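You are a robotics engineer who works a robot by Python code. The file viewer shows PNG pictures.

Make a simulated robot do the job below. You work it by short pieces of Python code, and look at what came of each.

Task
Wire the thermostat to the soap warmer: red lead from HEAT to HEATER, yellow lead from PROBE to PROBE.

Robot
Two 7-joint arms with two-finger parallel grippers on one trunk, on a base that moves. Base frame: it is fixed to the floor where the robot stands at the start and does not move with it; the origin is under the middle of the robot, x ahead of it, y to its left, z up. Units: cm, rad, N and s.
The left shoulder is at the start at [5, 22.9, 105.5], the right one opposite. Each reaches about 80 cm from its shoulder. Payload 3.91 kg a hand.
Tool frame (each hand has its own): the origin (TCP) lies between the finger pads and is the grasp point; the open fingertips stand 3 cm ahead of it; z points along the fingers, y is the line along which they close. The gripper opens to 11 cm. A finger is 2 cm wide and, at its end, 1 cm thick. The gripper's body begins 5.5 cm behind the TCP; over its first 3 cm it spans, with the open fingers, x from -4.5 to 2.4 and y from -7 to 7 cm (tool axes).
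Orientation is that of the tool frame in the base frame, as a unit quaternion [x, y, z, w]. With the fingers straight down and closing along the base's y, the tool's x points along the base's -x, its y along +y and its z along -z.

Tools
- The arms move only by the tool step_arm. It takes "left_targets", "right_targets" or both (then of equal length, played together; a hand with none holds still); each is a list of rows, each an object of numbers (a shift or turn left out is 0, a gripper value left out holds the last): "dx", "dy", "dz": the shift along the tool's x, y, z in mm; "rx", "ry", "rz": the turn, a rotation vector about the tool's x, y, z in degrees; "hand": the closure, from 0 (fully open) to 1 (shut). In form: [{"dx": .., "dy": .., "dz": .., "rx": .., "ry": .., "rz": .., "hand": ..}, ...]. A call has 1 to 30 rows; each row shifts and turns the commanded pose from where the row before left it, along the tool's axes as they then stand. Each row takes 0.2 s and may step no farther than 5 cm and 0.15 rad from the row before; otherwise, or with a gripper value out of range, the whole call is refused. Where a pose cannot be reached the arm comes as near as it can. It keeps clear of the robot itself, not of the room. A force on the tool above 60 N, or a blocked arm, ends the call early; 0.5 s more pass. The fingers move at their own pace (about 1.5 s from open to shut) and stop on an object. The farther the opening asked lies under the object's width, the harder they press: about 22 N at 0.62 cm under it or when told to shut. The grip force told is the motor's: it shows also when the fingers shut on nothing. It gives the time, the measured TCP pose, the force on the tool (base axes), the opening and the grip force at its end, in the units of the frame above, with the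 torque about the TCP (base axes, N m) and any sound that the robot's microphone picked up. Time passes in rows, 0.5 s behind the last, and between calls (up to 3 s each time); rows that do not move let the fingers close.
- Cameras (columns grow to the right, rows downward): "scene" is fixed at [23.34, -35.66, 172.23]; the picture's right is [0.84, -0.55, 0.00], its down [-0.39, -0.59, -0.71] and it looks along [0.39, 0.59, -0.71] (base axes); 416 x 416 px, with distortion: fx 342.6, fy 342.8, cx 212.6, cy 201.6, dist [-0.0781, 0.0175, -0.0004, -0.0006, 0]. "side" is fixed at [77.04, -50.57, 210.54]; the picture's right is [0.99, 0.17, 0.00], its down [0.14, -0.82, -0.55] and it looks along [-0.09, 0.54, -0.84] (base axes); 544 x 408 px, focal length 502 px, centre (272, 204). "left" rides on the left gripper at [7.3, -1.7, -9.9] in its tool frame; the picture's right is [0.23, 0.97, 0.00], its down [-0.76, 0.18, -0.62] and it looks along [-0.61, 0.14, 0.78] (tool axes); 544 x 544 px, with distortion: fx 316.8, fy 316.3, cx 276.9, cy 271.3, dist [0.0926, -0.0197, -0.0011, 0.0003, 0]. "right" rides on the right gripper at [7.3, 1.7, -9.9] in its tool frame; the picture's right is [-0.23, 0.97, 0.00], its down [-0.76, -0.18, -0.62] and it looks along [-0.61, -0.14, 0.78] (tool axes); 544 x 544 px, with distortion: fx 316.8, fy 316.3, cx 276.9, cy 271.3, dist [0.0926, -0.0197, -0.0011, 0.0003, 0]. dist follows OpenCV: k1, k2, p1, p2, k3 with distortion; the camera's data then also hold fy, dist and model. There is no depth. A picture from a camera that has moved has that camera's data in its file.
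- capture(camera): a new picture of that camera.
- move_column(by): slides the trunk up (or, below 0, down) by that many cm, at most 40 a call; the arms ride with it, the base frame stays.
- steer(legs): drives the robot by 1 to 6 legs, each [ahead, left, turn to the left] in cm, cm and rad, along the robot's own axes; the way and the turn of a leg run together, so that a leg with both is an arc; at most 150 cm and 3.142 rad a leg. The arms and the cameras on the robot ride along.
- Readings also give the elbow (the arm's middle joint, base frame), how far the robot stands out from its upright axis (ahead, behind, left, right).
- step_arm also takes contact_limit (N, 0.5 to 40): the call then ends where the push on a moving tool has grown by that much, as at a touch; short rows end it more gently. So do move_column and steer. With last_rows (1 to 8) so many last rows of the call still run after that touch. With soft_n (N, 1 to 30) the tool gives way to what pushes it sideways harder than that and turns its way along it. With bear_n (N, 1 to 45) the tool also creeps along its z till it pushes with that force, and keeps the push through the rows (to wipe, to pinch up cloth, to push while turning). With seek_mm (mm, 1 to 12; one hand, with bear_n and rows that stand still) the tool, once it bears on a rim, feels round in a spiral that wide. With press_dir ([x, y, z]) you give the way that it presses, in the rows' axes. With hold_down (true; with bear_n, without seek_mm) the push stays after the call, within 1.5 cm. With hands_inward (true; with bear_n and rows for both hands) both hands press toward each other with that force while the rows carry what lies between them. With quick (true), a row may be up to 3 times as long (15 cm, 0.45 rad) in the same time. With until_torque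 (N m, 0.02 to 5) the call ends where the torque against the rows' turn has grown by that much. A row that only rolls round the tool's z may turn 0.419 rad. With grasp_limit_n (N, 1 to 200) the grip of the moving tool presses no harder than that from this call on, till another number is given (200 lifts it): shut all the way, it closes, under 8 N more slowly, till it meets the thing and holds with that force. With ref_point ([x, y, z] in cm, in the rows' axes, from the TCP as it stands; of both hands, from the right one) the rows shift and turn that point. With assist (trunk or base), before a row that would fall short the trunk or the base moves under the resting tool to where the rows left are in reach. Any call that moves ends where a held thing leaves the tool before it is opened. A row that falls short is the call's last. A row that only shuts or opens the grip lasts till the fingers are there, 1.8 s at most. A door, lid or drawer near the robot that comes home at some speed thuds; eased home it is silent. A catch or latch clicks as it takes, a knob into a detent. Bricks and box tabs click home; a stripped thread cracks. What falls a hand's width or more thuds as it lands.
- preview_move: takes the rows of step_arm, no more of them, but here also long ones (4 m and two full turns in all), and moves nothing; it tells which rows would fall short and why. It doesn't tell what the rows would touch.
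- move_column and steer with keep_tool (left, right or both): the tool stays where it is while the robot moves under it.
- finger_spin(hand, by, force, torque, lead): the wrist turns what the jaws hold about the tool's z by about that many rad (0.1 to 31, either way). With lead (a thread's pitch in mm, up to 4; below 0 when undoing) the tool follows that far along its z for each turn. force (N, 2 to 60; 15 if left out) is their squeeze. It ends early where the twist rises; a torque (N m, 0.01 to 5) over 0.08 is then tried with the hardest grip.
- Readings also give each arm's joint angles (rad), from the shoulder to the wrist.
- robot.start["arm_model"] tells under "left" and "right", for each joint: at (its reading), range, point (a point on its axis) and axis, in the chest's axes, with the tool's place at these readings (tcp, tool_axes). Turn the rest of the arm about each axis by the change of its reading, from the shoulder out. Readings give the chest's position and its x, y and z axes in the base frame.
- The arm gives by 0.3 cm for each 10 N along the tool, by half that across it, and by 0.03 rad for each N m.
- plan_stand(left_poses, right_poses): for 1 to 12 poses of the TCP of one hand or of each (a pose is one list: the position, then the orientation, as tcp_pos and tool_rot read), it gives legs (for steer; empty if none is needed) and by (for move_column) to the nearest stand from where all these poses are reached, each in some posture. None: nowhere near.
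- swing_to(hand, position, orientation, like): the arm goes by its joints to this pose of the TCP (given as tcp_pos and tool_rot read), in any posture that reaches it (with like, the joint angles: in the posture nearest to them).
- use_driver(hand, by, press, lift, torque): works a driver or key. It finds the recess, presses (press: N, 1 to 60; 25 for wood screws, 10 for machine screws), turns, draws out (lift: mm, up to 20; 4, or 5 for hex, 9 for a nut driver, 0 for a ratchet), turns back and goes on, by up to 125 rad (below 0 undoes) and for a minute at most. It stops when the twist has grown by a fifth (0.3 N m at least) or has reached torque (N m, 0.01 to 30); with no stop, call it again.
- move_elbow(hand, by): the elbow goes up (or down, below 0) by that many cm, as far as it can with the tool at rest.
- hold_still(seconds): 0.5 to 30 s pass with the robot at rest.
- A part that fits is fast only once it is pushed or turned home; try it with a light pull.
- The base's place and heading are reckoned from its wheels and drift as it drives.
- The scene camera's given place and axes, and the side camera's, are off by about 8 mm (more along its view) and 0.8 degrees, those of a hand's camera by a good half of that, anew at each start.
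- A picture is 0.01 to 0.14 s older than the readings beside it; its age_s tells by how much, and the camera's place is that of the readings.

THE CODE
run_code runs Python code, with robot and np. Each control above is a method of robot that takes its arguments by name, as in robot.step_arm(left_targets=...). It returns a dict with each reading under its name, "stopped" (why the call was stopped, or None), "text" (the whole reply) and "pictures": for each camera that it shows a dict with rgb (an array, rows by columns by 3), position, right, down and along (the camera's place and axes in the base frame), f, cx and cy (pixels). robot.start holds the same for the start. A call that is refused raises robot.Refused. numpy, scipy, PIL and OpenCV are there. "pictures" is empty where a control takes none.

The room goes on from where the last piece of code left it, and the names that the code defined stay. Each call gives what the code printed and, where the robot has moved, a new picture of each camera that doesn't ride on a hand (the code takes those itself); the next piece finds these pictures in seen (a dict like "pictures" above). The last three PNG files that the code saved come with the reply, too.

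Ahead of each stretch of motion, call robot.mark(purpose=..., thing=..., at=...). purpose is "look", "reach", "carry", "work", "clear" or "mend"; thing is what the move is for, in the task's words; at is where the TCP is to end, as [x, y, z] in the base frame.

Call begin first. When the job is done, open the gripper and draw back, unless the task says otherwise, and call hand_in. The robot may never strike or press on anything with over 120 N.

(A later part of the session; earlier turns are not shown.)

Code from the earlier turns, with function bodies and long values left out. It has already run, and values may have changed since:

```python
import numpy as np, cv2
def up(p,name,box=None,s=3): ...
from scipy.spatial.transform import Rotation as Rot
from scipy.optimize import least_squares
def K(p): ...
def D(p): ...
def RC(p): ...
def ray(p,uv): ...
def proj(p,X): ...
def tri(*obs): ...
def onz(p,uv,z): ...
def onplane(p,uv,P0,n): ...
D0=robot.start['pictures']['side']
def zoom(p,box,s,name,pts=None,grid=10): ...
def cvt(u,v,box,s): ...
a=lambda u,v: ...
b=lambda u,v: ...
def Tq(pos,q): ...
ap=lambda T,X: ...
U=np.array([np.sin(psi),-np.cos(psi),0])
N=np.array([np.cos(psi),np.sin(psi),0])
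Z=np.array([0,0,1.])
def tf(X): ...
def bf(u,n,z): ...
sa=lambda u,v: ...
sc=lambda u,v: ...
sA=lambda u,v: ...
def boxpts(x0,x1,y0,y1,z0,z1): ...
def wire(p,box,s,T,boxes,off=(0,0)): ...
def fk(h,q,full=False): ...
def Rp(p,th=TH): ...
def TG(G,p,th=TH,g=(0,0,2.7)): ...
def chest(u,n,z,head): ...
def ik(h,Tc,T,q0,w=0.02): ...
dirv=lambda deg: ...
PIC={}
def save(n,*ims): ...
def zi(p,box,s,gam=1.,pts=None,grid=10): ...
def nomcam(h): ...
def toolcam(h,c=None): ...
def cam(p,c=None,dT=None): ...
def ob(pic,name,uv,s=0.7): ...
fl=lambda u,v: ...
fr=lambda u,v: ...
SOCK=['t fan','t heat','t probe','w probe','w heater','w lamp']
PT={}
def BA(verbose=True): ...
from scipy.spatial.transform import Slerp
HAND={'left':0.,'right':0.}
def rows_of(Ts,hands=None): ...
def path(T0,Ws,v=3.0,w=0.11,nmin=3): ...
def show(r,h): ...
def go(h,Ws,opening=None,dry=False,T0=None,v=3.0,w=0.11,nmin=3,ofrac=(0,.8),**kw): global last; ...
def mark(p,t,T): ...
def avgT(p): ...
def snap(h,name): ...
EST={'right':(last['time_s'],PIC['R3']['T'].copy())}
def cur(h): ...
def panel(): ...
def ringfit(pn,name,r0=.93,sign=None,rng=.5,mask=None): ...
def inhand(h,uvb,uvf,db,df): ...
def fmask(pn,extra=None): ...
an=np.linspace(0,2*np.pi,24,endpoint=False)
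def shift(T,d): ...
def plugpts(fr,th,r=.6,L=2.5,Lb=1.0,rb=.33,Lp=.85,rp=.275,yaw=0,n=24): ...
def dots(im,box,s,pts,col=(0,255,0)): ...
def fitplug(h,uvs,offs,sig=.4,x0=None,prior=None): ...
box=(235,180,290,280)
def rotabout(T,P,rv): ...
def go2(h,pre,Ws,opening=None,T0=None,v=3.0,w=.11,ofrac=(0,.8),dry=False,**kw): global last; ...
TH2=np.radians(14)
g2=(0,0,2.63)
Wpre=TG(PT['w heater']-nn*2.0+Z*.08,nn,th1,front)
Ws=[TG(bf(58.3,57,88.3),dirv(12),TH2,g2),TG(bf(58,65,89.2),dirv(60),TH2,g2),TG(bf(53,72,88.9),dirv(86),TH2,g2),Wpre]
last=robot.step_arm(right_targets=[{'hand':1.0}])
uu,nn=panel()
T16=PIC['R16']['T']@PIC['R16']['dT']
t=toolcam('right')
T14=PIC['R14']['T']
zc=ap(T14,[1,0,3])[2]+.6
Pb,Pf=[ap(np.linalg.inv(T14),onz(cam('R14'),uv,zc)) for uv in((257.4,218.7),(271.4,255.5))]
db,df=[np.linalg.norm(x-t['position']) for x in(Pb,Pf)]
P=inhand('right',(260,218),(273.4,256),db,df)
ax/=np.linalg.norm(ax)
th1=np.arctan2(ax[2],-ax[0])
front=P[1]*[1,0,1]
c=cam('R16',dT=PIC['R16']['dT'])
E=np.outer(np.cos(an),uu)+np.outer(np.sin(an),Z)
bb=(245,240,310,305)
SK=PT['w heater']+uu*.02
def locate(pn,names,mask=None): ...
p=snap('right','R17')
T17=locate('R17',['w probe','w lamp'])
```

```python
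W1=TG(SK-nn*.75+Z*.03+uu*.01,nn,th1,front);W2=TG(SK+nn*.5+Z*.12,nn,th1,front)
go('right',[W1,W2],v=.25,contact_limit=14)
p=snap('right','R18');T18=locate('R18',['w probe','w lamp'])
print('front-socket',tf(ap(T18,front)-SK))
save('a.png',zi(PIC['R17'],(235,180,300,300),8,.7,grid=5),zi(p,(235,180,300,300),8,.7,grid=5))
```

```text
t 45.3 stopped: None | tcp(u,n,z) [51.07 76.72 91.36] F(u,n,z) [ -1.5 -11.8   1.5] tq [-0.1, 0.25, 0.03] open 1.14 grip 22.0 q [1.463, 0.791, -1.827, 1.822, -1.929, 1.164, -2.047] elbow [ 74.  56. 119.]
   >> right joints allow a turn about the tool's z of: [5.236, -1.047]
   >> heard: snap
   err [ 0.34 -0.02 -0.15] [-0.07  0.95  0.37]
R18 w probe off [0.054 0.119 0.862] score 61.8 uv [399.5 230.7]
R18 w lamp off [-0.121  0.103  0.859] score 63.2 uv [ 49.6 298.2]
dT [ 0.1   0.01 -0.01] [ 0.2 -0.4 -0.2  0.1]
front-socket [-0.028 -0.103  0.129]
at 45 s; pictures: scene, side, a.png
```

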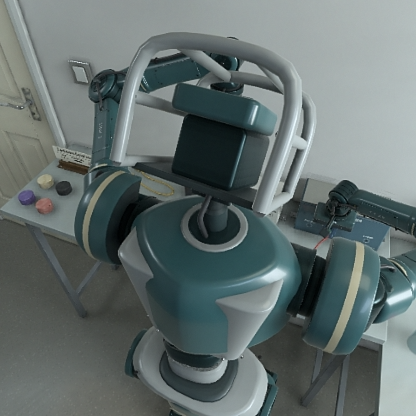

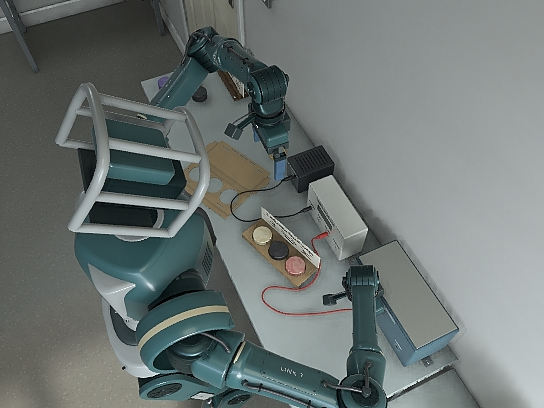

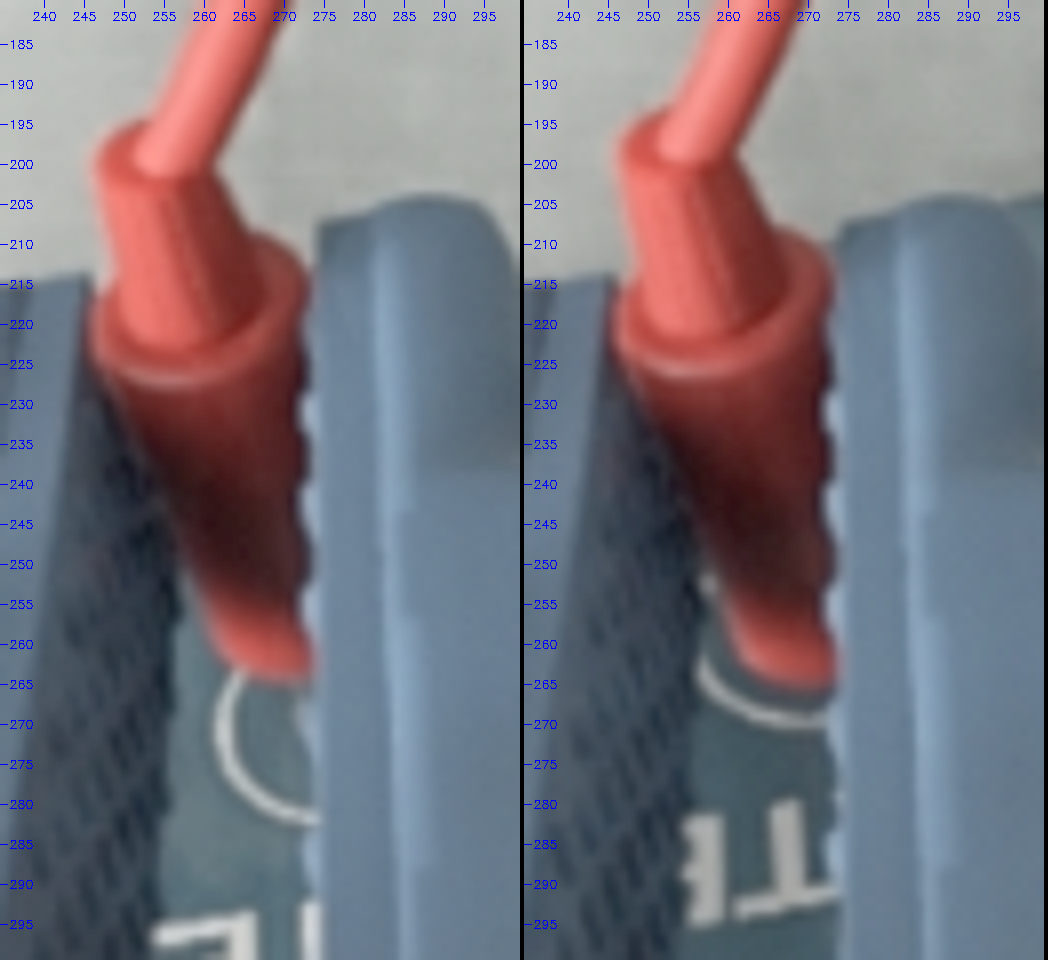

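```python
mark('work','red lead in HEATER, light pull',shift(T18,-nn*.1))
go('right',[shift(T18,-nn*.75-Z*.08)],v=.3)
p=snap('right','R19')
pl=snap('left','L5')
save('a.png',zi(PIC['R18'],(235,180,300,300),8,.7,grid=5),zi(p,(235,180,300,300),8,.7,grid=5))
save('b.png',zi(pl,(0,0,400,260),3.2,grid=20))
cTR,e=tri((cam('R7',dT=PIC['R7']['dT']),(21,317.5)),(cam('R12',dT=PIC['R12']['dT']),(66,147.3)),(cam('L4'),(152,135)));print(tf(cTR),e)
cTL=onz(cam('L4'),(331.5,109.5),cTR[2]);print(tf(cTL))
oTR=onz(cam('L2'),(40,72.3),cTR[2]);oTL=onz(cam('L2'),(243.8,120.5),cTR[2]);print(tf(oTR),tf(oTL),tf(PT['card TR']),tf(PT['card TL']))
```

```text
t 46.4 stopped: None | tcp(u,n,z) [51.07 76.67 91.32] F(u,n,z) [0.5 1.6 1.4] tq [0.0, 0.0, 0.0] open 1.14 grip 22.2 q [1.461, 0.798, -1.829, 1.841, -1.955, 1.159, -2.028] elbow [ 75.  56. 119.]
   >> right joints allow a turn about the tool's z of: [5.236, -1.047]
   err [-0.88 -0.05  0.13] [-0.03 -0.99  0.13]
[35.214 72.067 92.488] [0.9, 1.5, 0.5]
[13.789 64.969 92.488]
[46.562 68.003 92.488] [24.013 68.071 92.488] [46.615 68.075 92.444] [23.923 68.104 92.194]
at 46 s; pictures: scene, side, a.png, b.png
```

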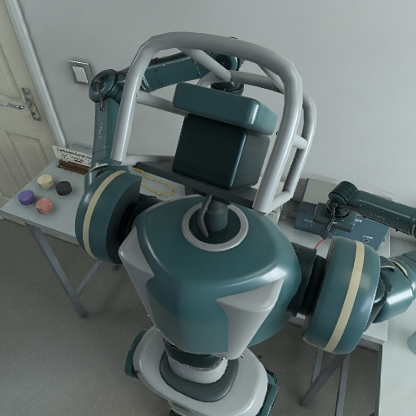

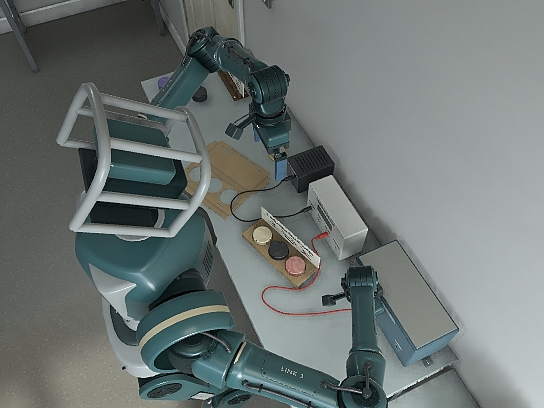

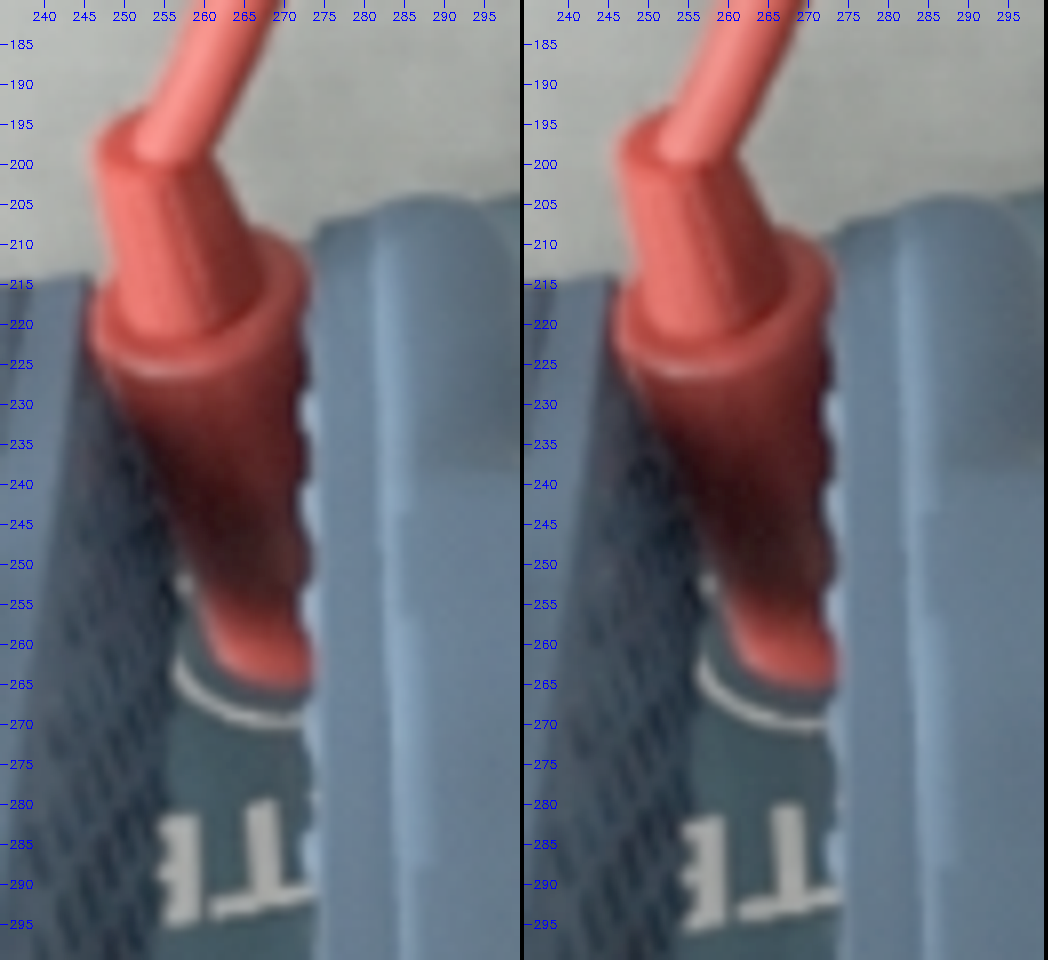

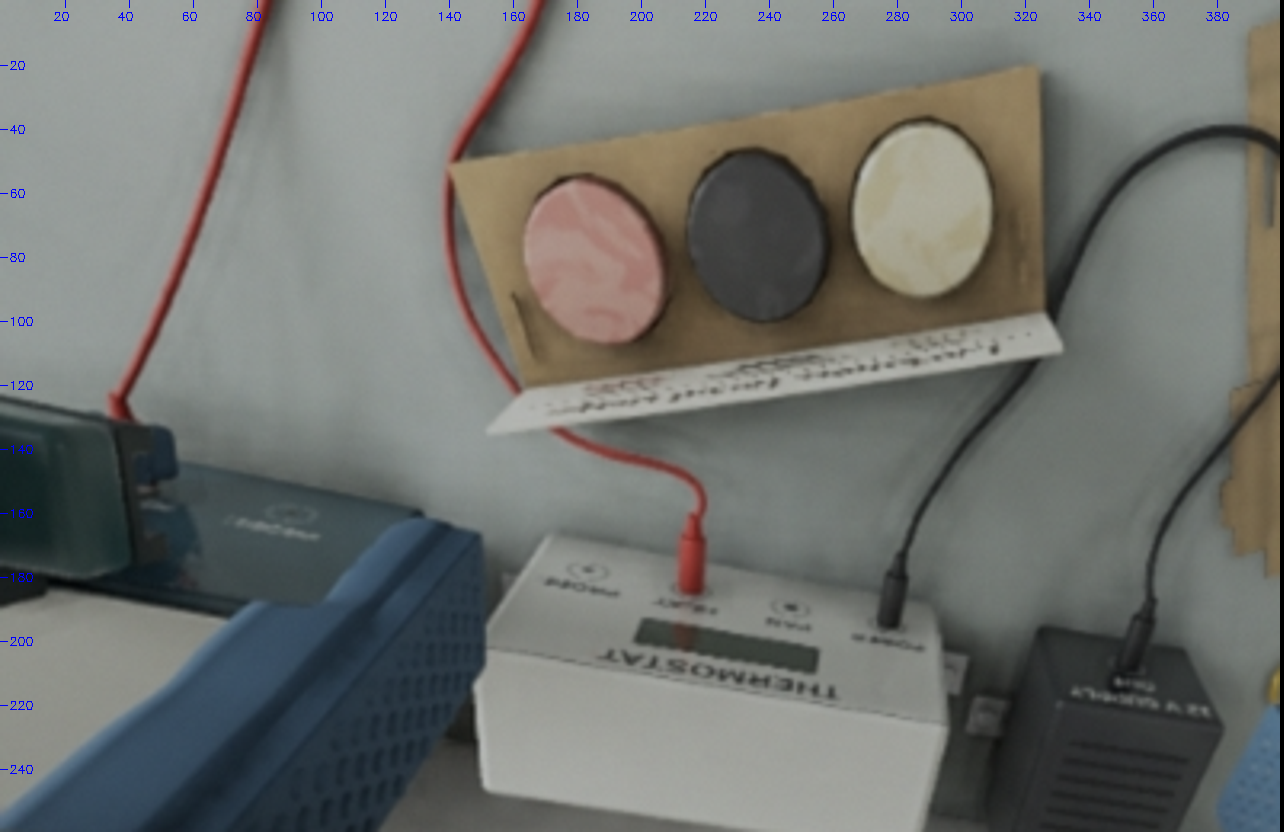

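```python
print('card foot',tf(tri((cam('R6'),(275.5,37)),(cam('L2'),(66,65.5)))[0]))
dn=(cTR-cTL)/np.linalg.norm(cTR-cTL);do=(oTR-oTL)/np.linalg.norm(oTR-oTL)
Cg=cTR-dn*5;Cg[2]=90.7
Tg=TG(Cg,dn,0,(0,0,3))
T19=cur('right');Wup=shift(T19,Z*6-nn*1.2)
mark('clear','red lead in HEATER',Wup)
go2('right',[{'hand':1-3.2/11}],[Wup],v=2.5)
snap('right','R20')
Ws=[TG(bf(42,72.5,95.2),dirv(45),np.radians(5),(0,0,3)),shift(Tg,Z*2.8+dn*1.5)]
go('right',Ws,dry=True)
save('a.png',zi(PIC['R20'],(0,60,544,330),2.4,grid=20))
```

```text
card foot [46.602 67.984 86.681]
t 48.4 stopped: None | tcp(u,n,z) [50.98 75.23 97.28] F(u,n,z) [ 0.1 -0.6 -0.9] tq [0.03, -0.03, -0.03] open 3.22 grip 0.0 q [1.567, 0.852, -1.789, 1.951, -1.866, 1.262, -2.019] elbow [ 76.  55. 122.]
   >> right joints allow a turn about the tool's z of: [5.061, -1.047]
   err [0.11 0.06 0.02] [-0.02 -0.08  0.09]
14 rows
every row is in reach
at 48 s; pictures: scene, side, a.png
```

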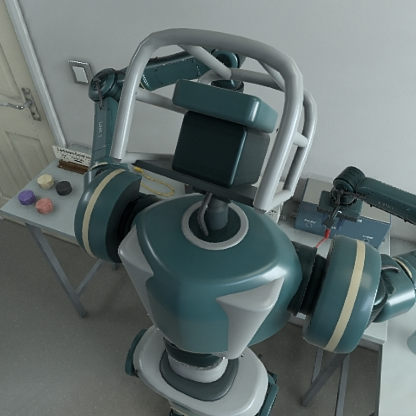

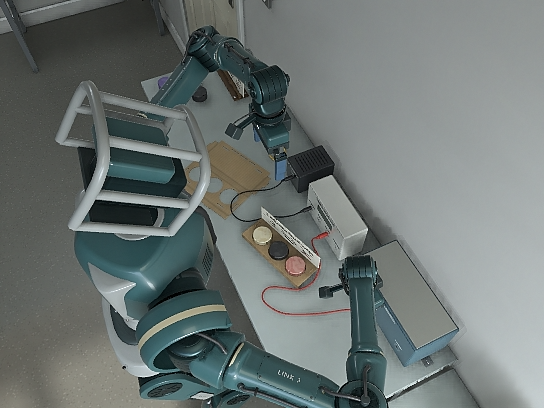

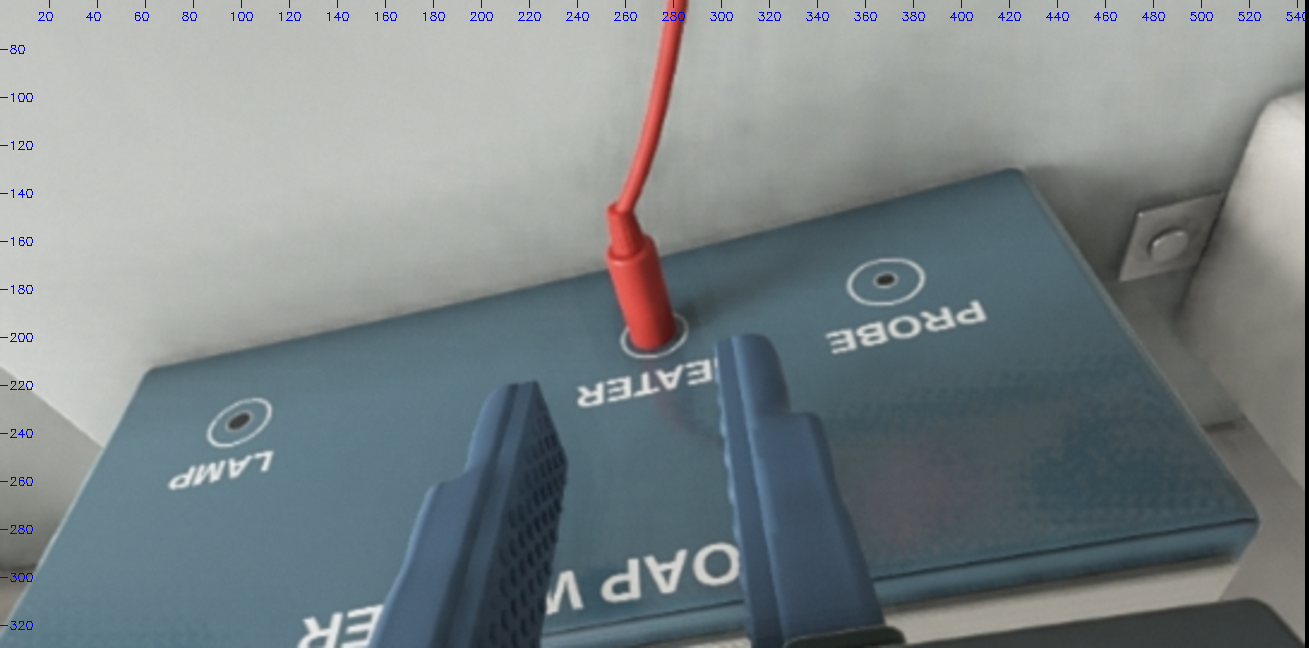

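```python
mark('mend','soap stand, back to its place',Tg)
go('right',Ws)
p=snap('right','R21')
save('a.png',zi(p,(0,0,544,360),2.4,grid=20,pts=proj(cam(p),[cTR,cTR-dn*5,cTR-dn*10])))
print(tf(ap(p['T'],[0,0,3])),tf(Cg))
```

```text
t 51.7 stopped: None | tcp(u,n,z) [32.01 70.99 96.36] F(u,n,z) [-0.3  0.1 -0.3] tq [-0.01, -0.03, 0.03] open 3.22 grip 0.1 q [1.482, 0.284, -1.677, 1.709, -1.674, 1.454, -0.501] elbow [ 61.  64. 119.]
   >> right joints allow a turn about the tool's z of: [3.491, -2.443]
   err [-0.12 -0.01  0.14] [ 0.22 -0.07 -0.31]
[32.022 71.026 93.313] [30.467 70.494 90.7  ]
at 52 s; pictures: scene, side, a.png
```

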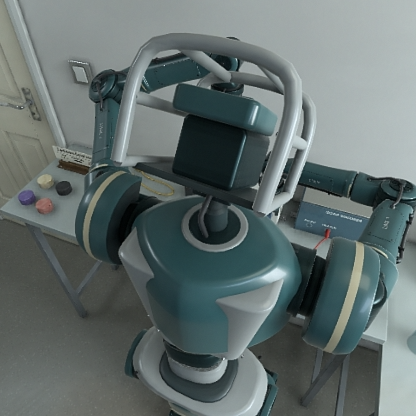

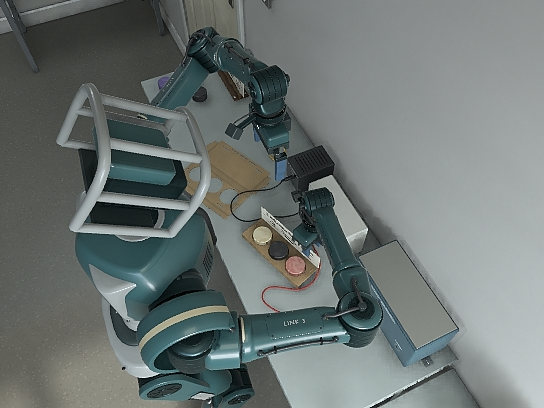

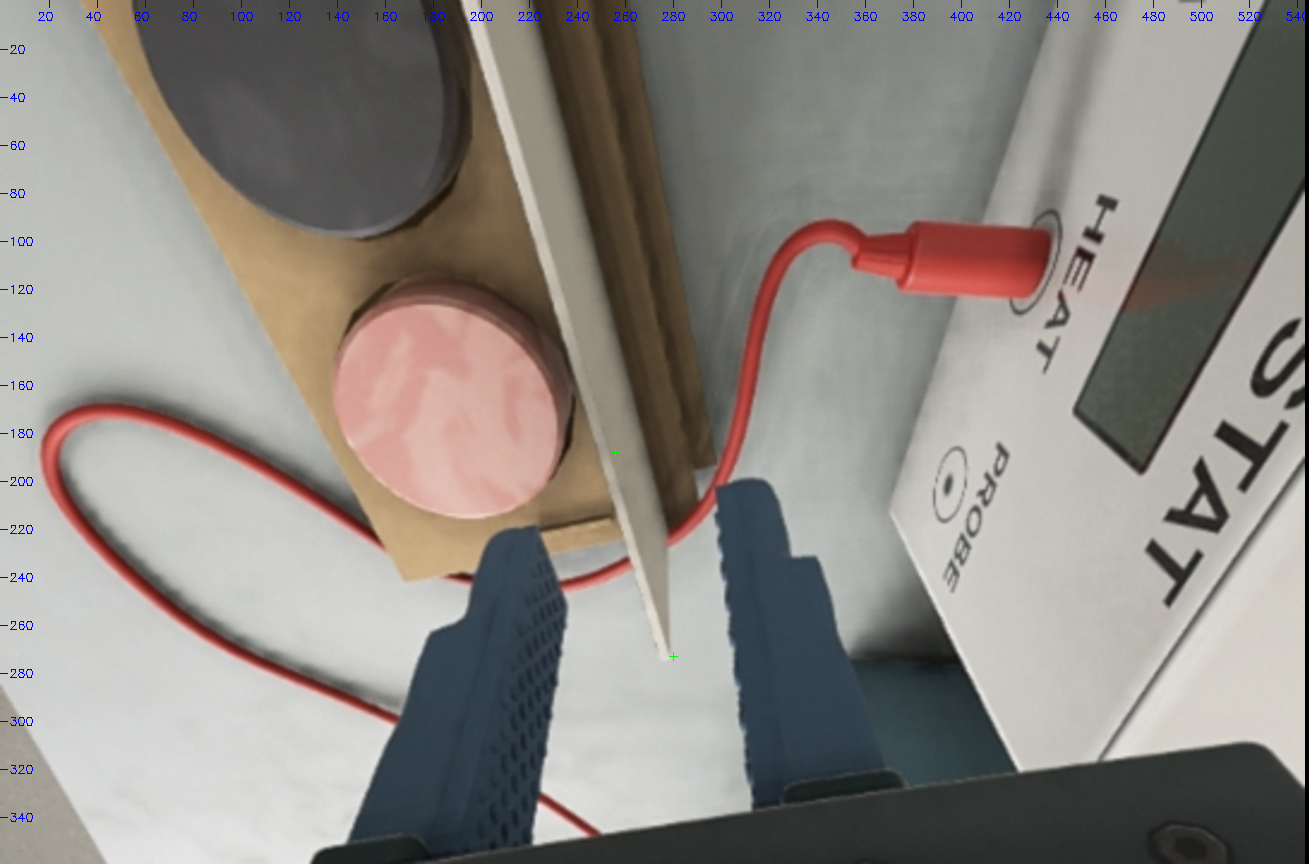

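```python
c=cam('R21');A_=onz(c,(194,0),92.45);B_=onz(c,(276.5,273),92.45);print(tf(A_),tf(B_))
dn=(B_-A_)/np.linalg.norm(B_-A_);print(np.degrees(np.arctan2(dn@N,dn@U)))
Cg=B_-dn*4.3;Cg[2]=90.6;Tg=TG(Cg,dn,0,(0,0,3))
Cf=oTR-do*4.3;Cf[2]=90.5;Tf=TG(Cf,do,0,(0,0,3))
go('right',[Tg],1.4,v=1.2,ofrac=(.3,1))
last=robot.step_arm(right_targets=[{'hand':1.0}],grasp_limit_n=12);HAND['right']=1.;show(last,'right')
p=snap('right','R22')
def lerpT(A,B,f):
    T=np.eye(4);T[:3,:3]=Slerp([0,1],Rot.from_matrix([A[:3,:3],B[:3,:3]]))(f).as_matrix();T[:3,3]=A[:3,3]*(1-f)+B[:3,3]*f;return T
mark('mend','soap stand, back to its place',Tf)
go('right',[lerpT(Tg,Tf,.35)],v=.7,w=.03,contact_limit=7)
p=snap('right','R23');pl=snap('left','L6')
save('a.png',zi(PIC['R22'],(0,0,544,360),1.3,grid=40),zi(p,(0,0,544,360),1.3,grid=40))
```

```text
[24.647 68.263 92.45 ] [35.246 71.877 92.45 ]
18.827998456169958
t 52.9 stopped: None | tcp(u,n,z) [31.12 70.42 93.61] F(u,n,z) [ 0.4 -0.1  0. ] tq [0.0, 0.0, 0.01] open 1.43 grip 0.0 q [1.438, 0.257, -1.71, 1.691, -1.719, 1.417, -0.483] elbow [ 60.  64. 118.]
   >> right joints allow a turn about the tool's z of: [3.491, -2.443]
   err [ 0.08 -0.05 -0.01] [ 0.11 -0.04  0.08]
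t 54.1 stopped: None | tcp(u,n,z) [31.11 70.4  93.6 ] F(u,n,z) [-0.3 -0.5 -0.3] tq [0.0, -0.03, -0.02] open 0.19 grip 10.6 q [1.438, 0.257, -1.71, 1.693, -1.721, 1.415, -0.48] elbow [ 60.  64. 118.]
   >> right joints allow a turn about the tool's z of: [3.491, -2.443]
t 56.5 stopped: None | tcp(u,n,z) [34.83 69.6  93.71] F(u,n,z) [-2.   1.7  2.6] tq [-0.03, -0.02, -0.05] open 0.19 grip 11.6 q [1.436, 0.384, -1.714, 1.806, -1.74, 1.408, -0.38] elbow [ 64.  63. 117.]
   >> right joints allow a turn about the tool's z of: [3.665, -2.618]
   err [ 0.23  0.03 -0.14] [-0.17  0.19 -0.01]
at 56 s; pictures: scene, side, a.png
```

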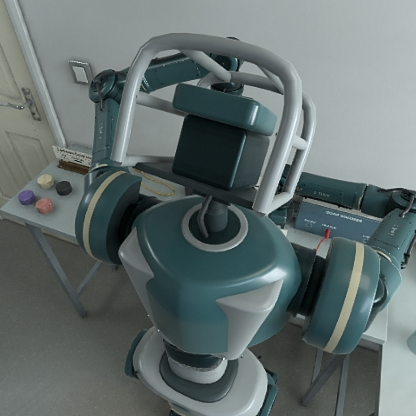

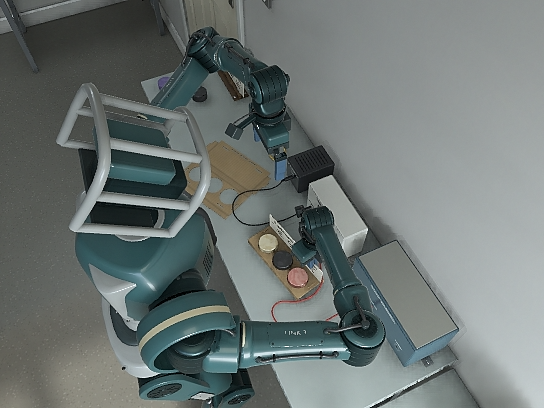

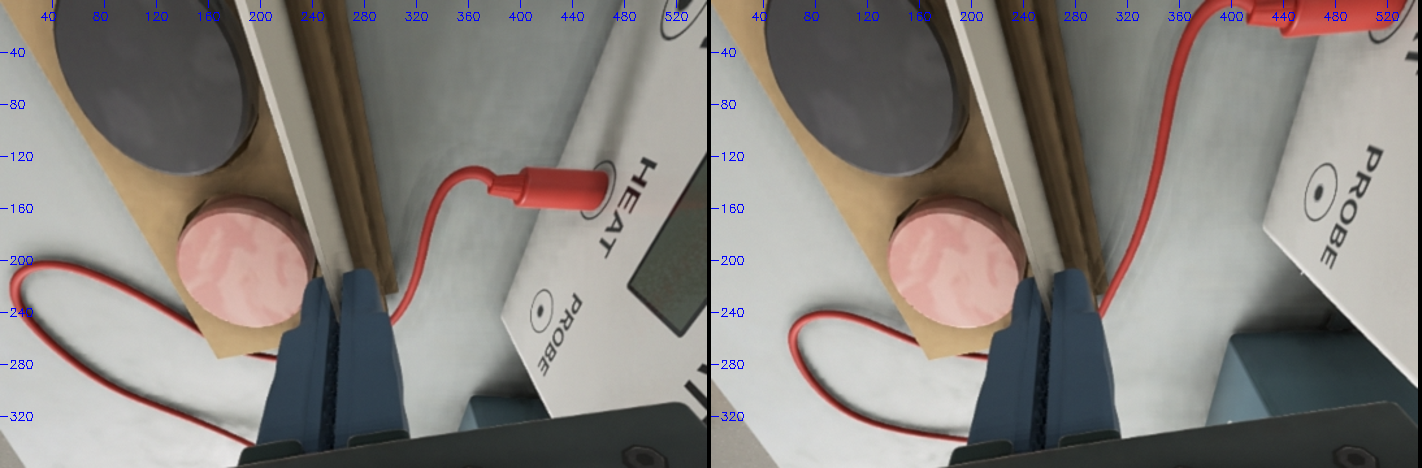

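```python
Tf2=Tf.copy();Tf2[2,3]=cur('right')[2,3]+.02
go('right',[Tf2],v=.8,w=.035,contact_limit=6)
p=snap('right','R24');pl=snap('left','L7')
save('a.png',zi(p,(0,0,544,360),2,grid=40));save('b.png',zi(pl,(0,0,400,260),3.2,grid=20,pts=proj(cam('L7'),[oTR,oTL])))
```

```text
t 58.0 stopped: stopped in row 4 (right hand): the force on the tool changed by as much as was asked; the commanded pose now lies on the row's line, as far along as the tool got | tcp(u,n,z) [36.12 69.32 93.79] F(u,n,z) [ 0.9 -0.4  0.1] tq [0.0, 0.02, 0.03] open 0.19 grip 11.0 q [1.435, 0.428, -1.716, 1.843, -1.745, 1.408, -0.351] elbow [ 65.  63. 118.]
   >> right joints allow a turn about the tool's z of: [3.491, -2.618]
   >> stopped in row 4 (right hand): the force on the tool changed by as much as was asked; the commanded pose now lies on the row's line, as far along as the tool got
   err [ 6.15  1.29 -0.09] [  0.     0.26 -10.46]
at 58 s; pictures: scene, side, a.png, b.png
```

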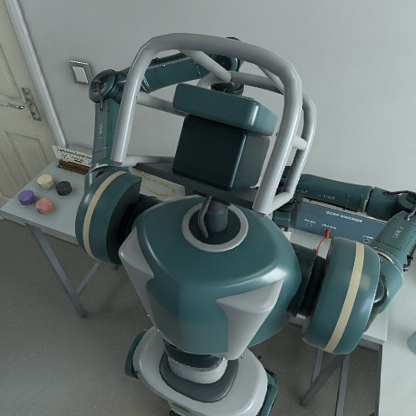

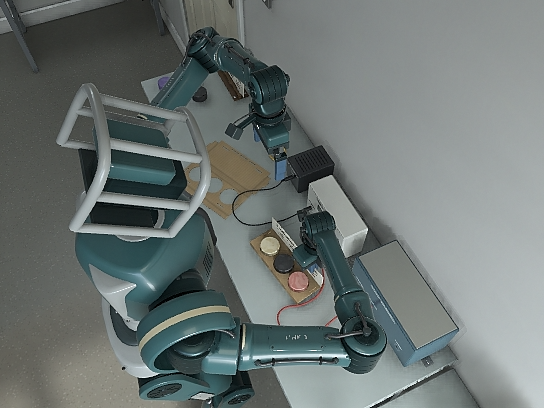

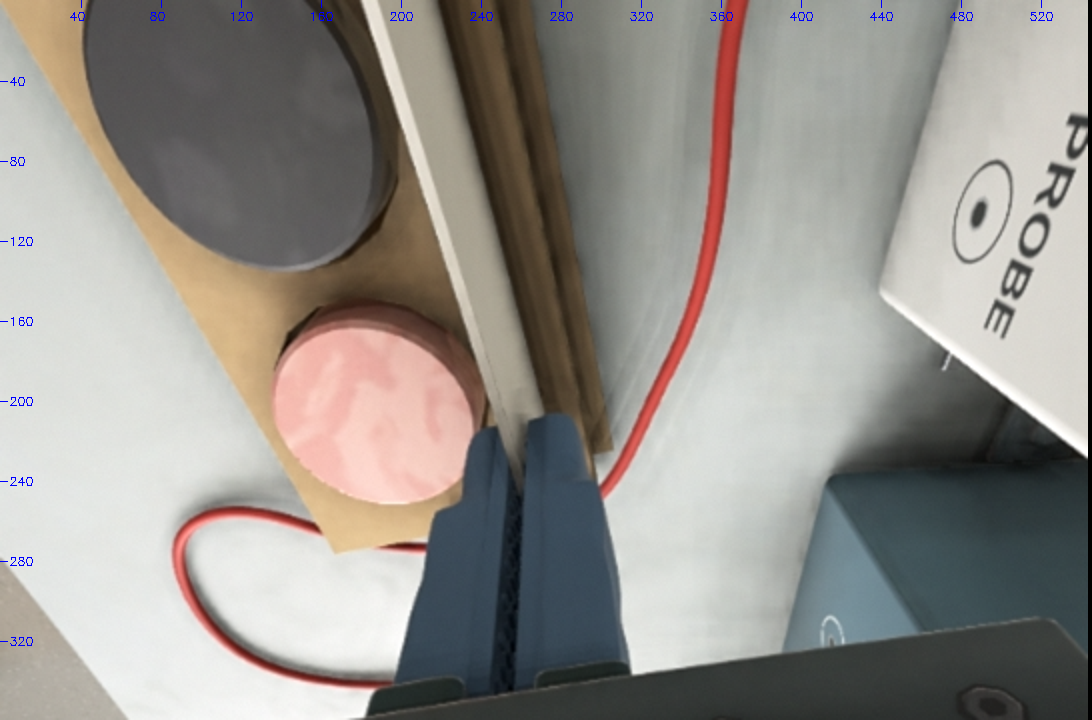

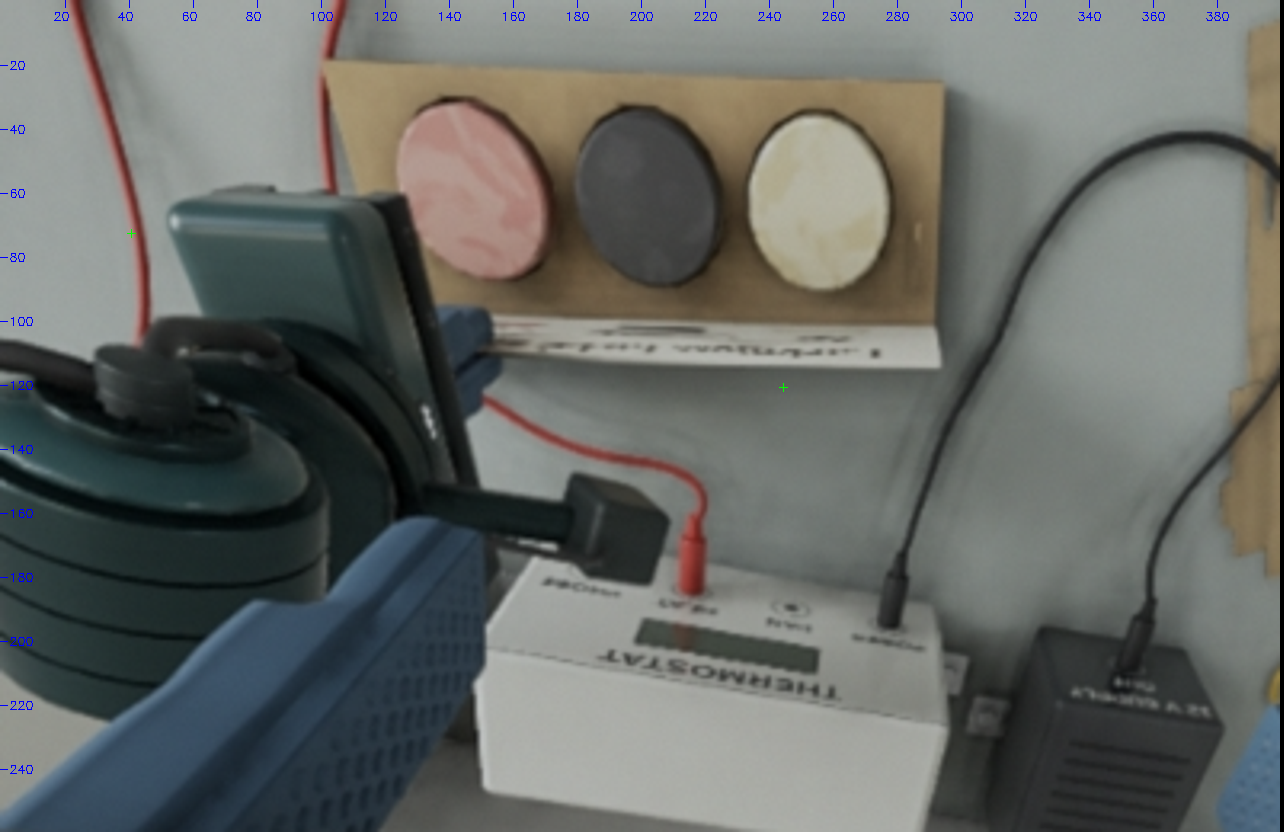

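```python
Tf2=Tf.copy();Tf2[2,3]=cur('right')[2,3]+.05
go('right',[Tf2],v=.8,w=.035,contact_limit=7)
p=snap('right','R25');pl=snap('left','L8')
save('a.png',zi(p,(0,0,544,360),2,grid=40));save('b.png',zi(pl,(0,0,400,260),3.2,grid=20,pts=proj(cam('L8'),[oTR,oTL])))
```

```text
t 61.0 stopped: None | tcp(u,n,z) [42.2  67.91 93.71] F(u,n,z) [-1.5 -0.1  0.6] tq [0.12, 0.19, 0.03] open 0.19 grip 11.1 q [1.429, 0.625, -1.721, 1.983, -1.773, 1.407, -0.218] elbow [ 70.  59. 118.]
   >> right joints allow a turn about the tool's z of: [3.316, -2.793]
   err [ 0.06 -0.11  0.03] [-0.15 -0.05  0.41]
at 61 s; pictures: scene, side, a.png, b.png
```

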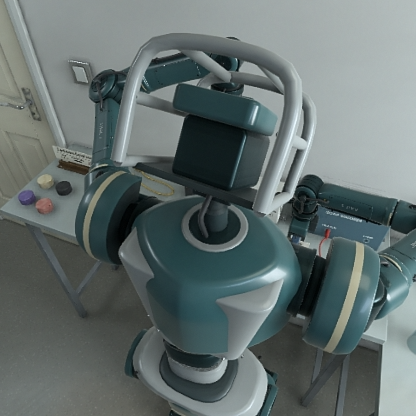

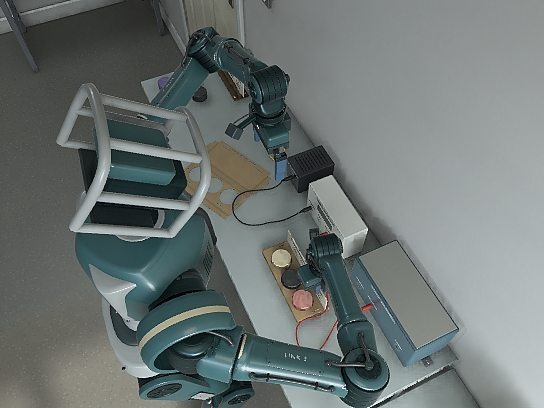

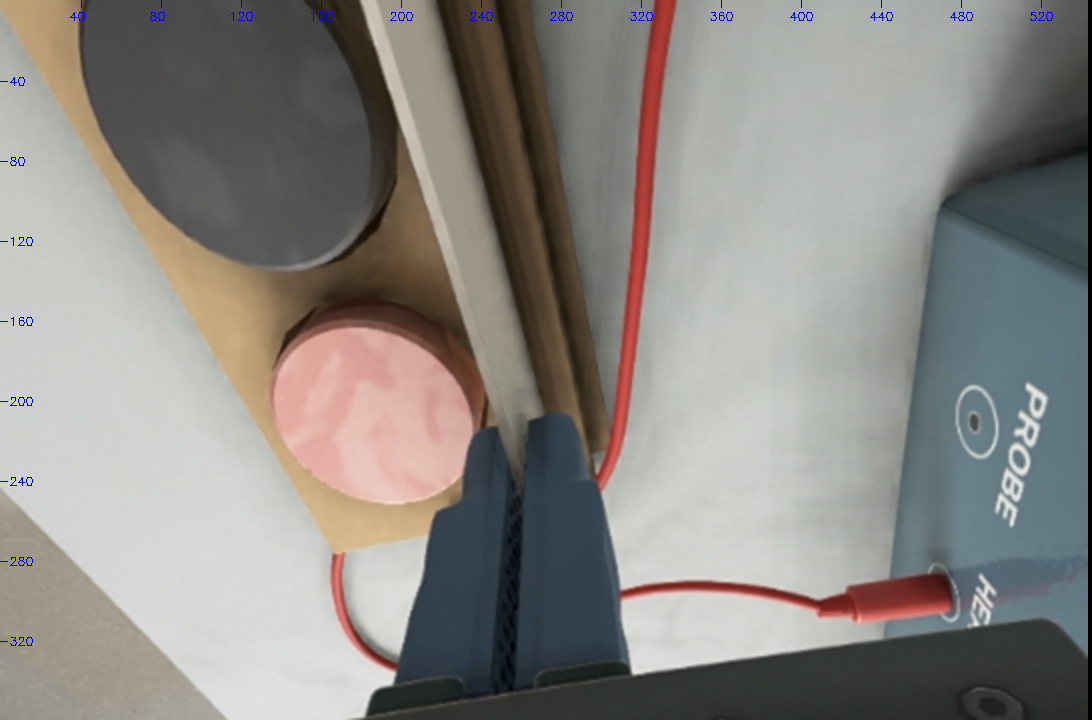

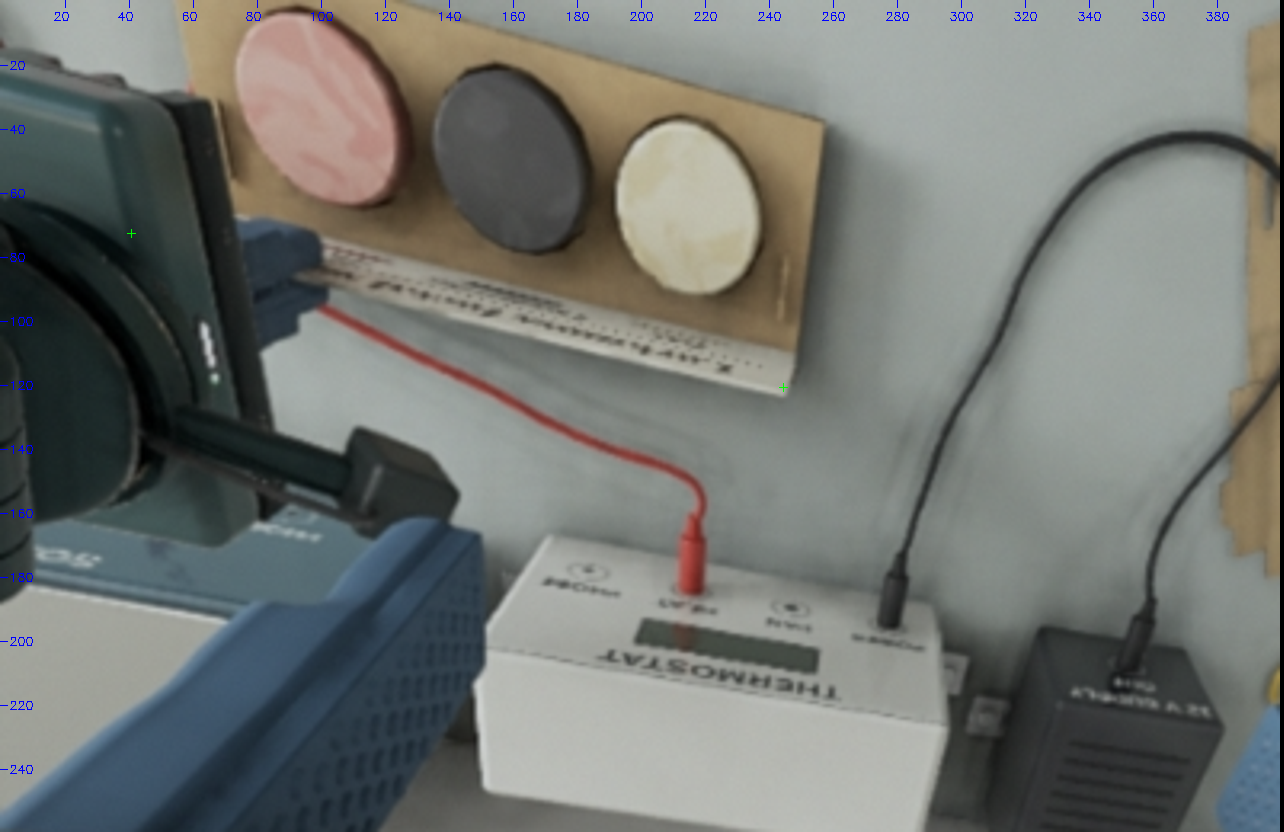

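```python
T25=cur('right');Wp=T25.copy();Wp[:3,3]=bf(60,58,107)
mark('clear','soap stand',Wp)
go2('right',[{'hand':1-2.5/11}],[shift(T25,Z*5+U*1),Wp],opening=5,v=3.2,grasp_limit_n=200)
pl=snap('left','L9')
save('b.png',zi(pl,(0,0,544,300),2.4,grid=20,pts=proj(cam('L9'),[oTR,oTL])))
save('a.png',zi(D0,(250,100,300,170),14,.8,grid=5),zi(pl,(390,190,510,275),6,.8))
```

```text
t 64.3 stopped: None | tcp(u,n,z) [ 60.    58.06 107.23] F(u,n,z) [-0.5 -0.7 -0.4] tq [0.0, -0.01, -0.01] open 5.01 grip 0.1 q [1.639, 1.417, -1.482, 2.417, -1.445, 1.667, -0.595] elbow [ 84.  39. 123.]
   >> right joints allow a turn about the tool's z of: [3.491, -2.269]
   err [-0.    0.06 -0.23] [ 0.22  0.12 -0.01]
at 64 s; pictures: scene, side, b.png, a.png
```

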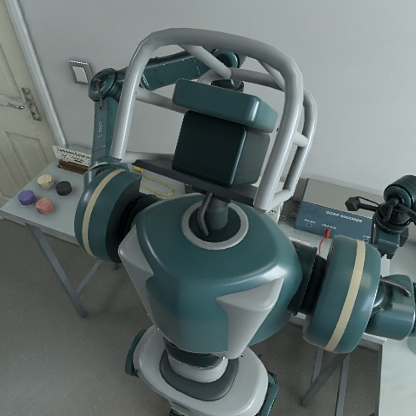

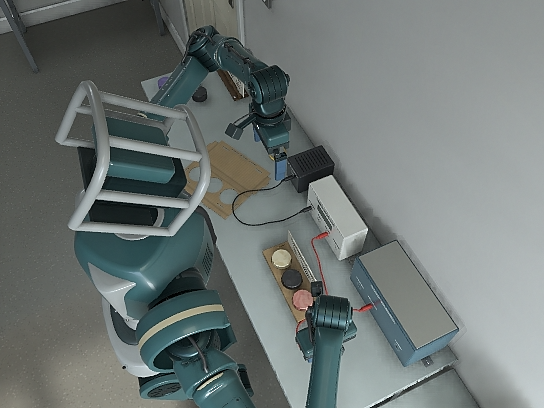

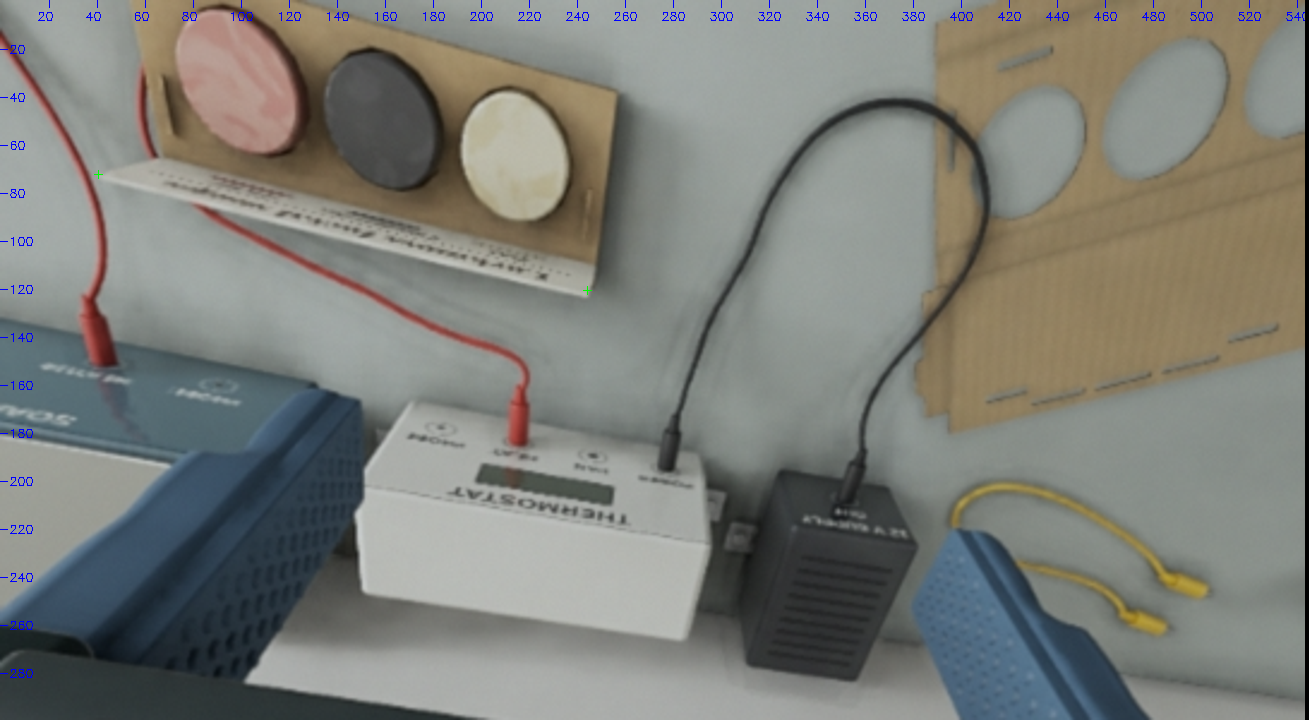

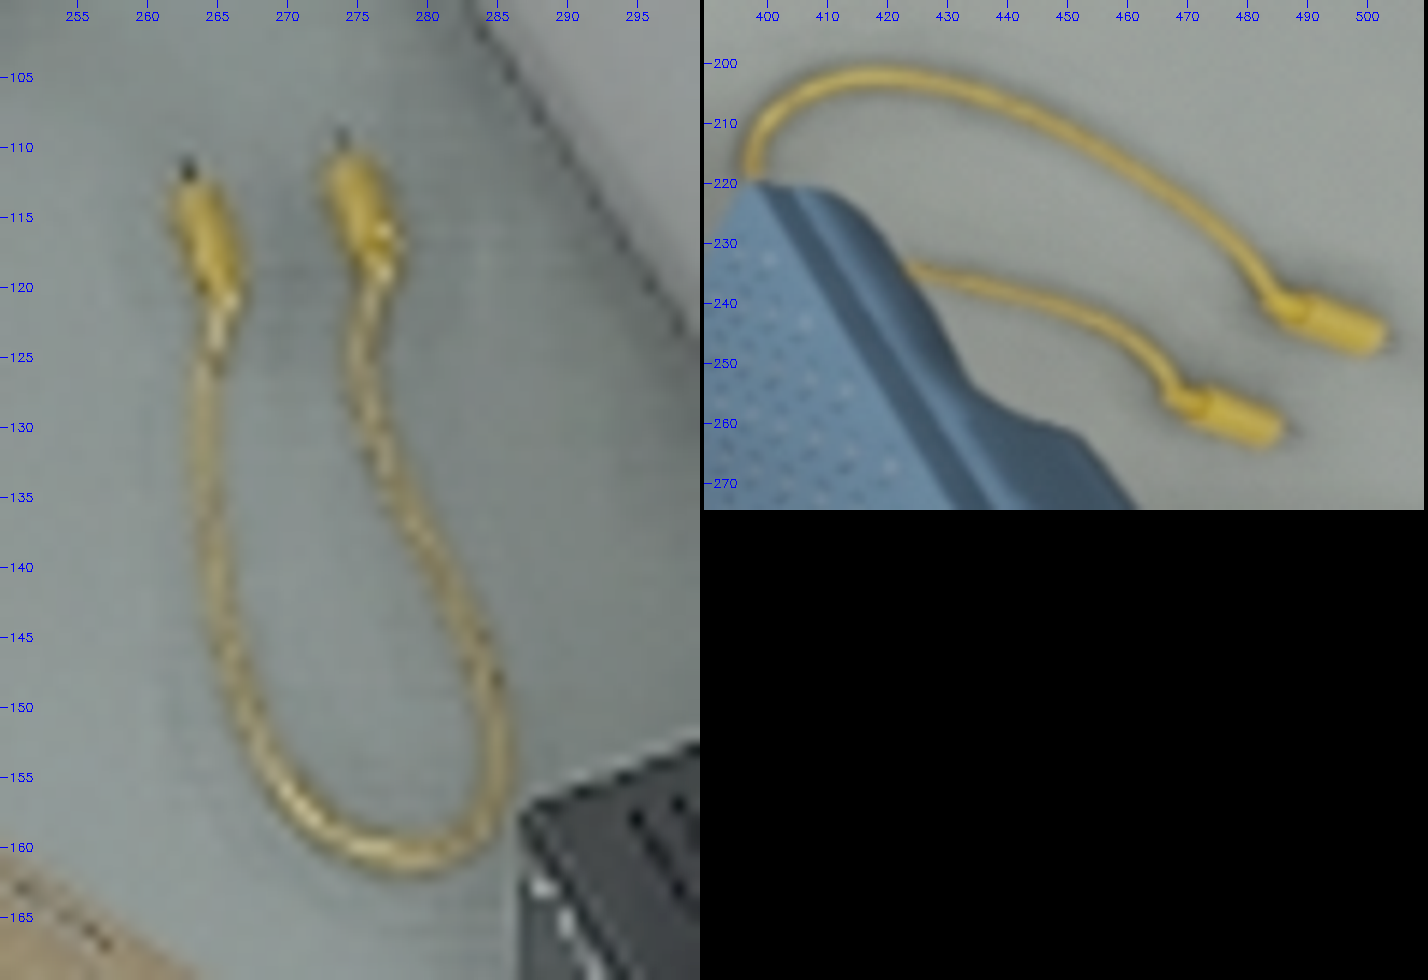

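```python
c=cam('D0');tr=[(265.3,122),(264.3,127),(264.2,134),(264.8,142),(266.5,150),(269.5,155.7),(273.5,159.5),(278.5,160.8),(283,159.5),(285,155),(284.3,148),(282,142),(279,136),(276.2,130),(275.3,125),(276.5,119.5)]
P_=np.array([onz(c,uv,85.2) for uv in tr]);print(tf(P_).round(1)[:,:2].tolist(),np.linalg.norm(np.diff(P_,axis=0),axis=1).sum())
c=cam('L9')
for k,uv in dict(y2boot=(484,239.5),y2back=(489.5,241.5),y2front=(502,246),y1boot=(467,255.5),y1back=(472,257.5),y1front=(484.5,261.5)).items(): print(k,tf(onz(c,uv,85.55)).round(2))
for k,uv,z in [('cardb',(395,179),85.1),('cardb',(543,145),85.1),('cardb',(385,172),85.1),('cardb',(389,10),85.1),('psuBL',(369,203),85),('psuBR',(325,196),85),('psuTL',(381,226),95.3),('psuTR',(320,218),95.3),('cord',(360,170),88),('cord',(390,130),86),('cord',(410,80),85.3),('cord',(372,42),85.2),('cord',(325,75),85.2),('cord',(297,130),86.5),('red',(210,148),88.3),('red',(180,137),87),('red',(140,118),86),('red',(85,88),85.3)]: print(k,tf(onz(c,uv,z)).round(1))
```

```text
[[-20.5, 81.8], [-18.6, 80.5], [-15.9, 79.2], [-12.7, 78.0], [-9.4, 77.1], [-6.9, 76.9], [-5.0, 77.4], [-3.8, 78.6], [-3.7, 80.2], [-5.0, 81.5], [-7.7, 82.6], [-10.3, 83.0], [-13.0, 83.2], [-15.8, 83.5], [-17.9, 84.2], [-19.9, 85.6]] 37.46253496142962
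y2boot [-20.81  82.03  85.55]
y2back [-21.99  82.25  85.55]
y2front [-24.7   82.76  85.55]
y1boot [-19.91  85.81  85.55]
y1back [-21.05  86.08  85.55]
y1front [-23.79  86.53  85.55]
cardb [-0.7 74.2 85.1]
cardb [-19.5  65.9  85.1]
cardb [ 1.3 73.4 85.1]
cardb [ 8.9 55.2 85.1]
psuBL [ 1.7 78.9 85. ]
psuBR [ 9.5 79.  85. ]
psuTL [ 2.9 77.6 95.3]
psuTR [11.8 77.9 95.3]
cord [ 6.3 72.8 88. ]
cord [ 3.5 67.2 86. ]
cord [ 3.3 61.2 85.3]
cord [ 9.7 58.3 85.2]
cord [14.5 62.6 85.2]
cord [16.7 69.4 86.5]
red [28.6 73.7 88.3]
red [33.  73.5 87. ]
red [38.7 72.4 86. ]
red [45.6 70.4 85.3]
at 64 s; pictures: none, as the robot has not moved
```

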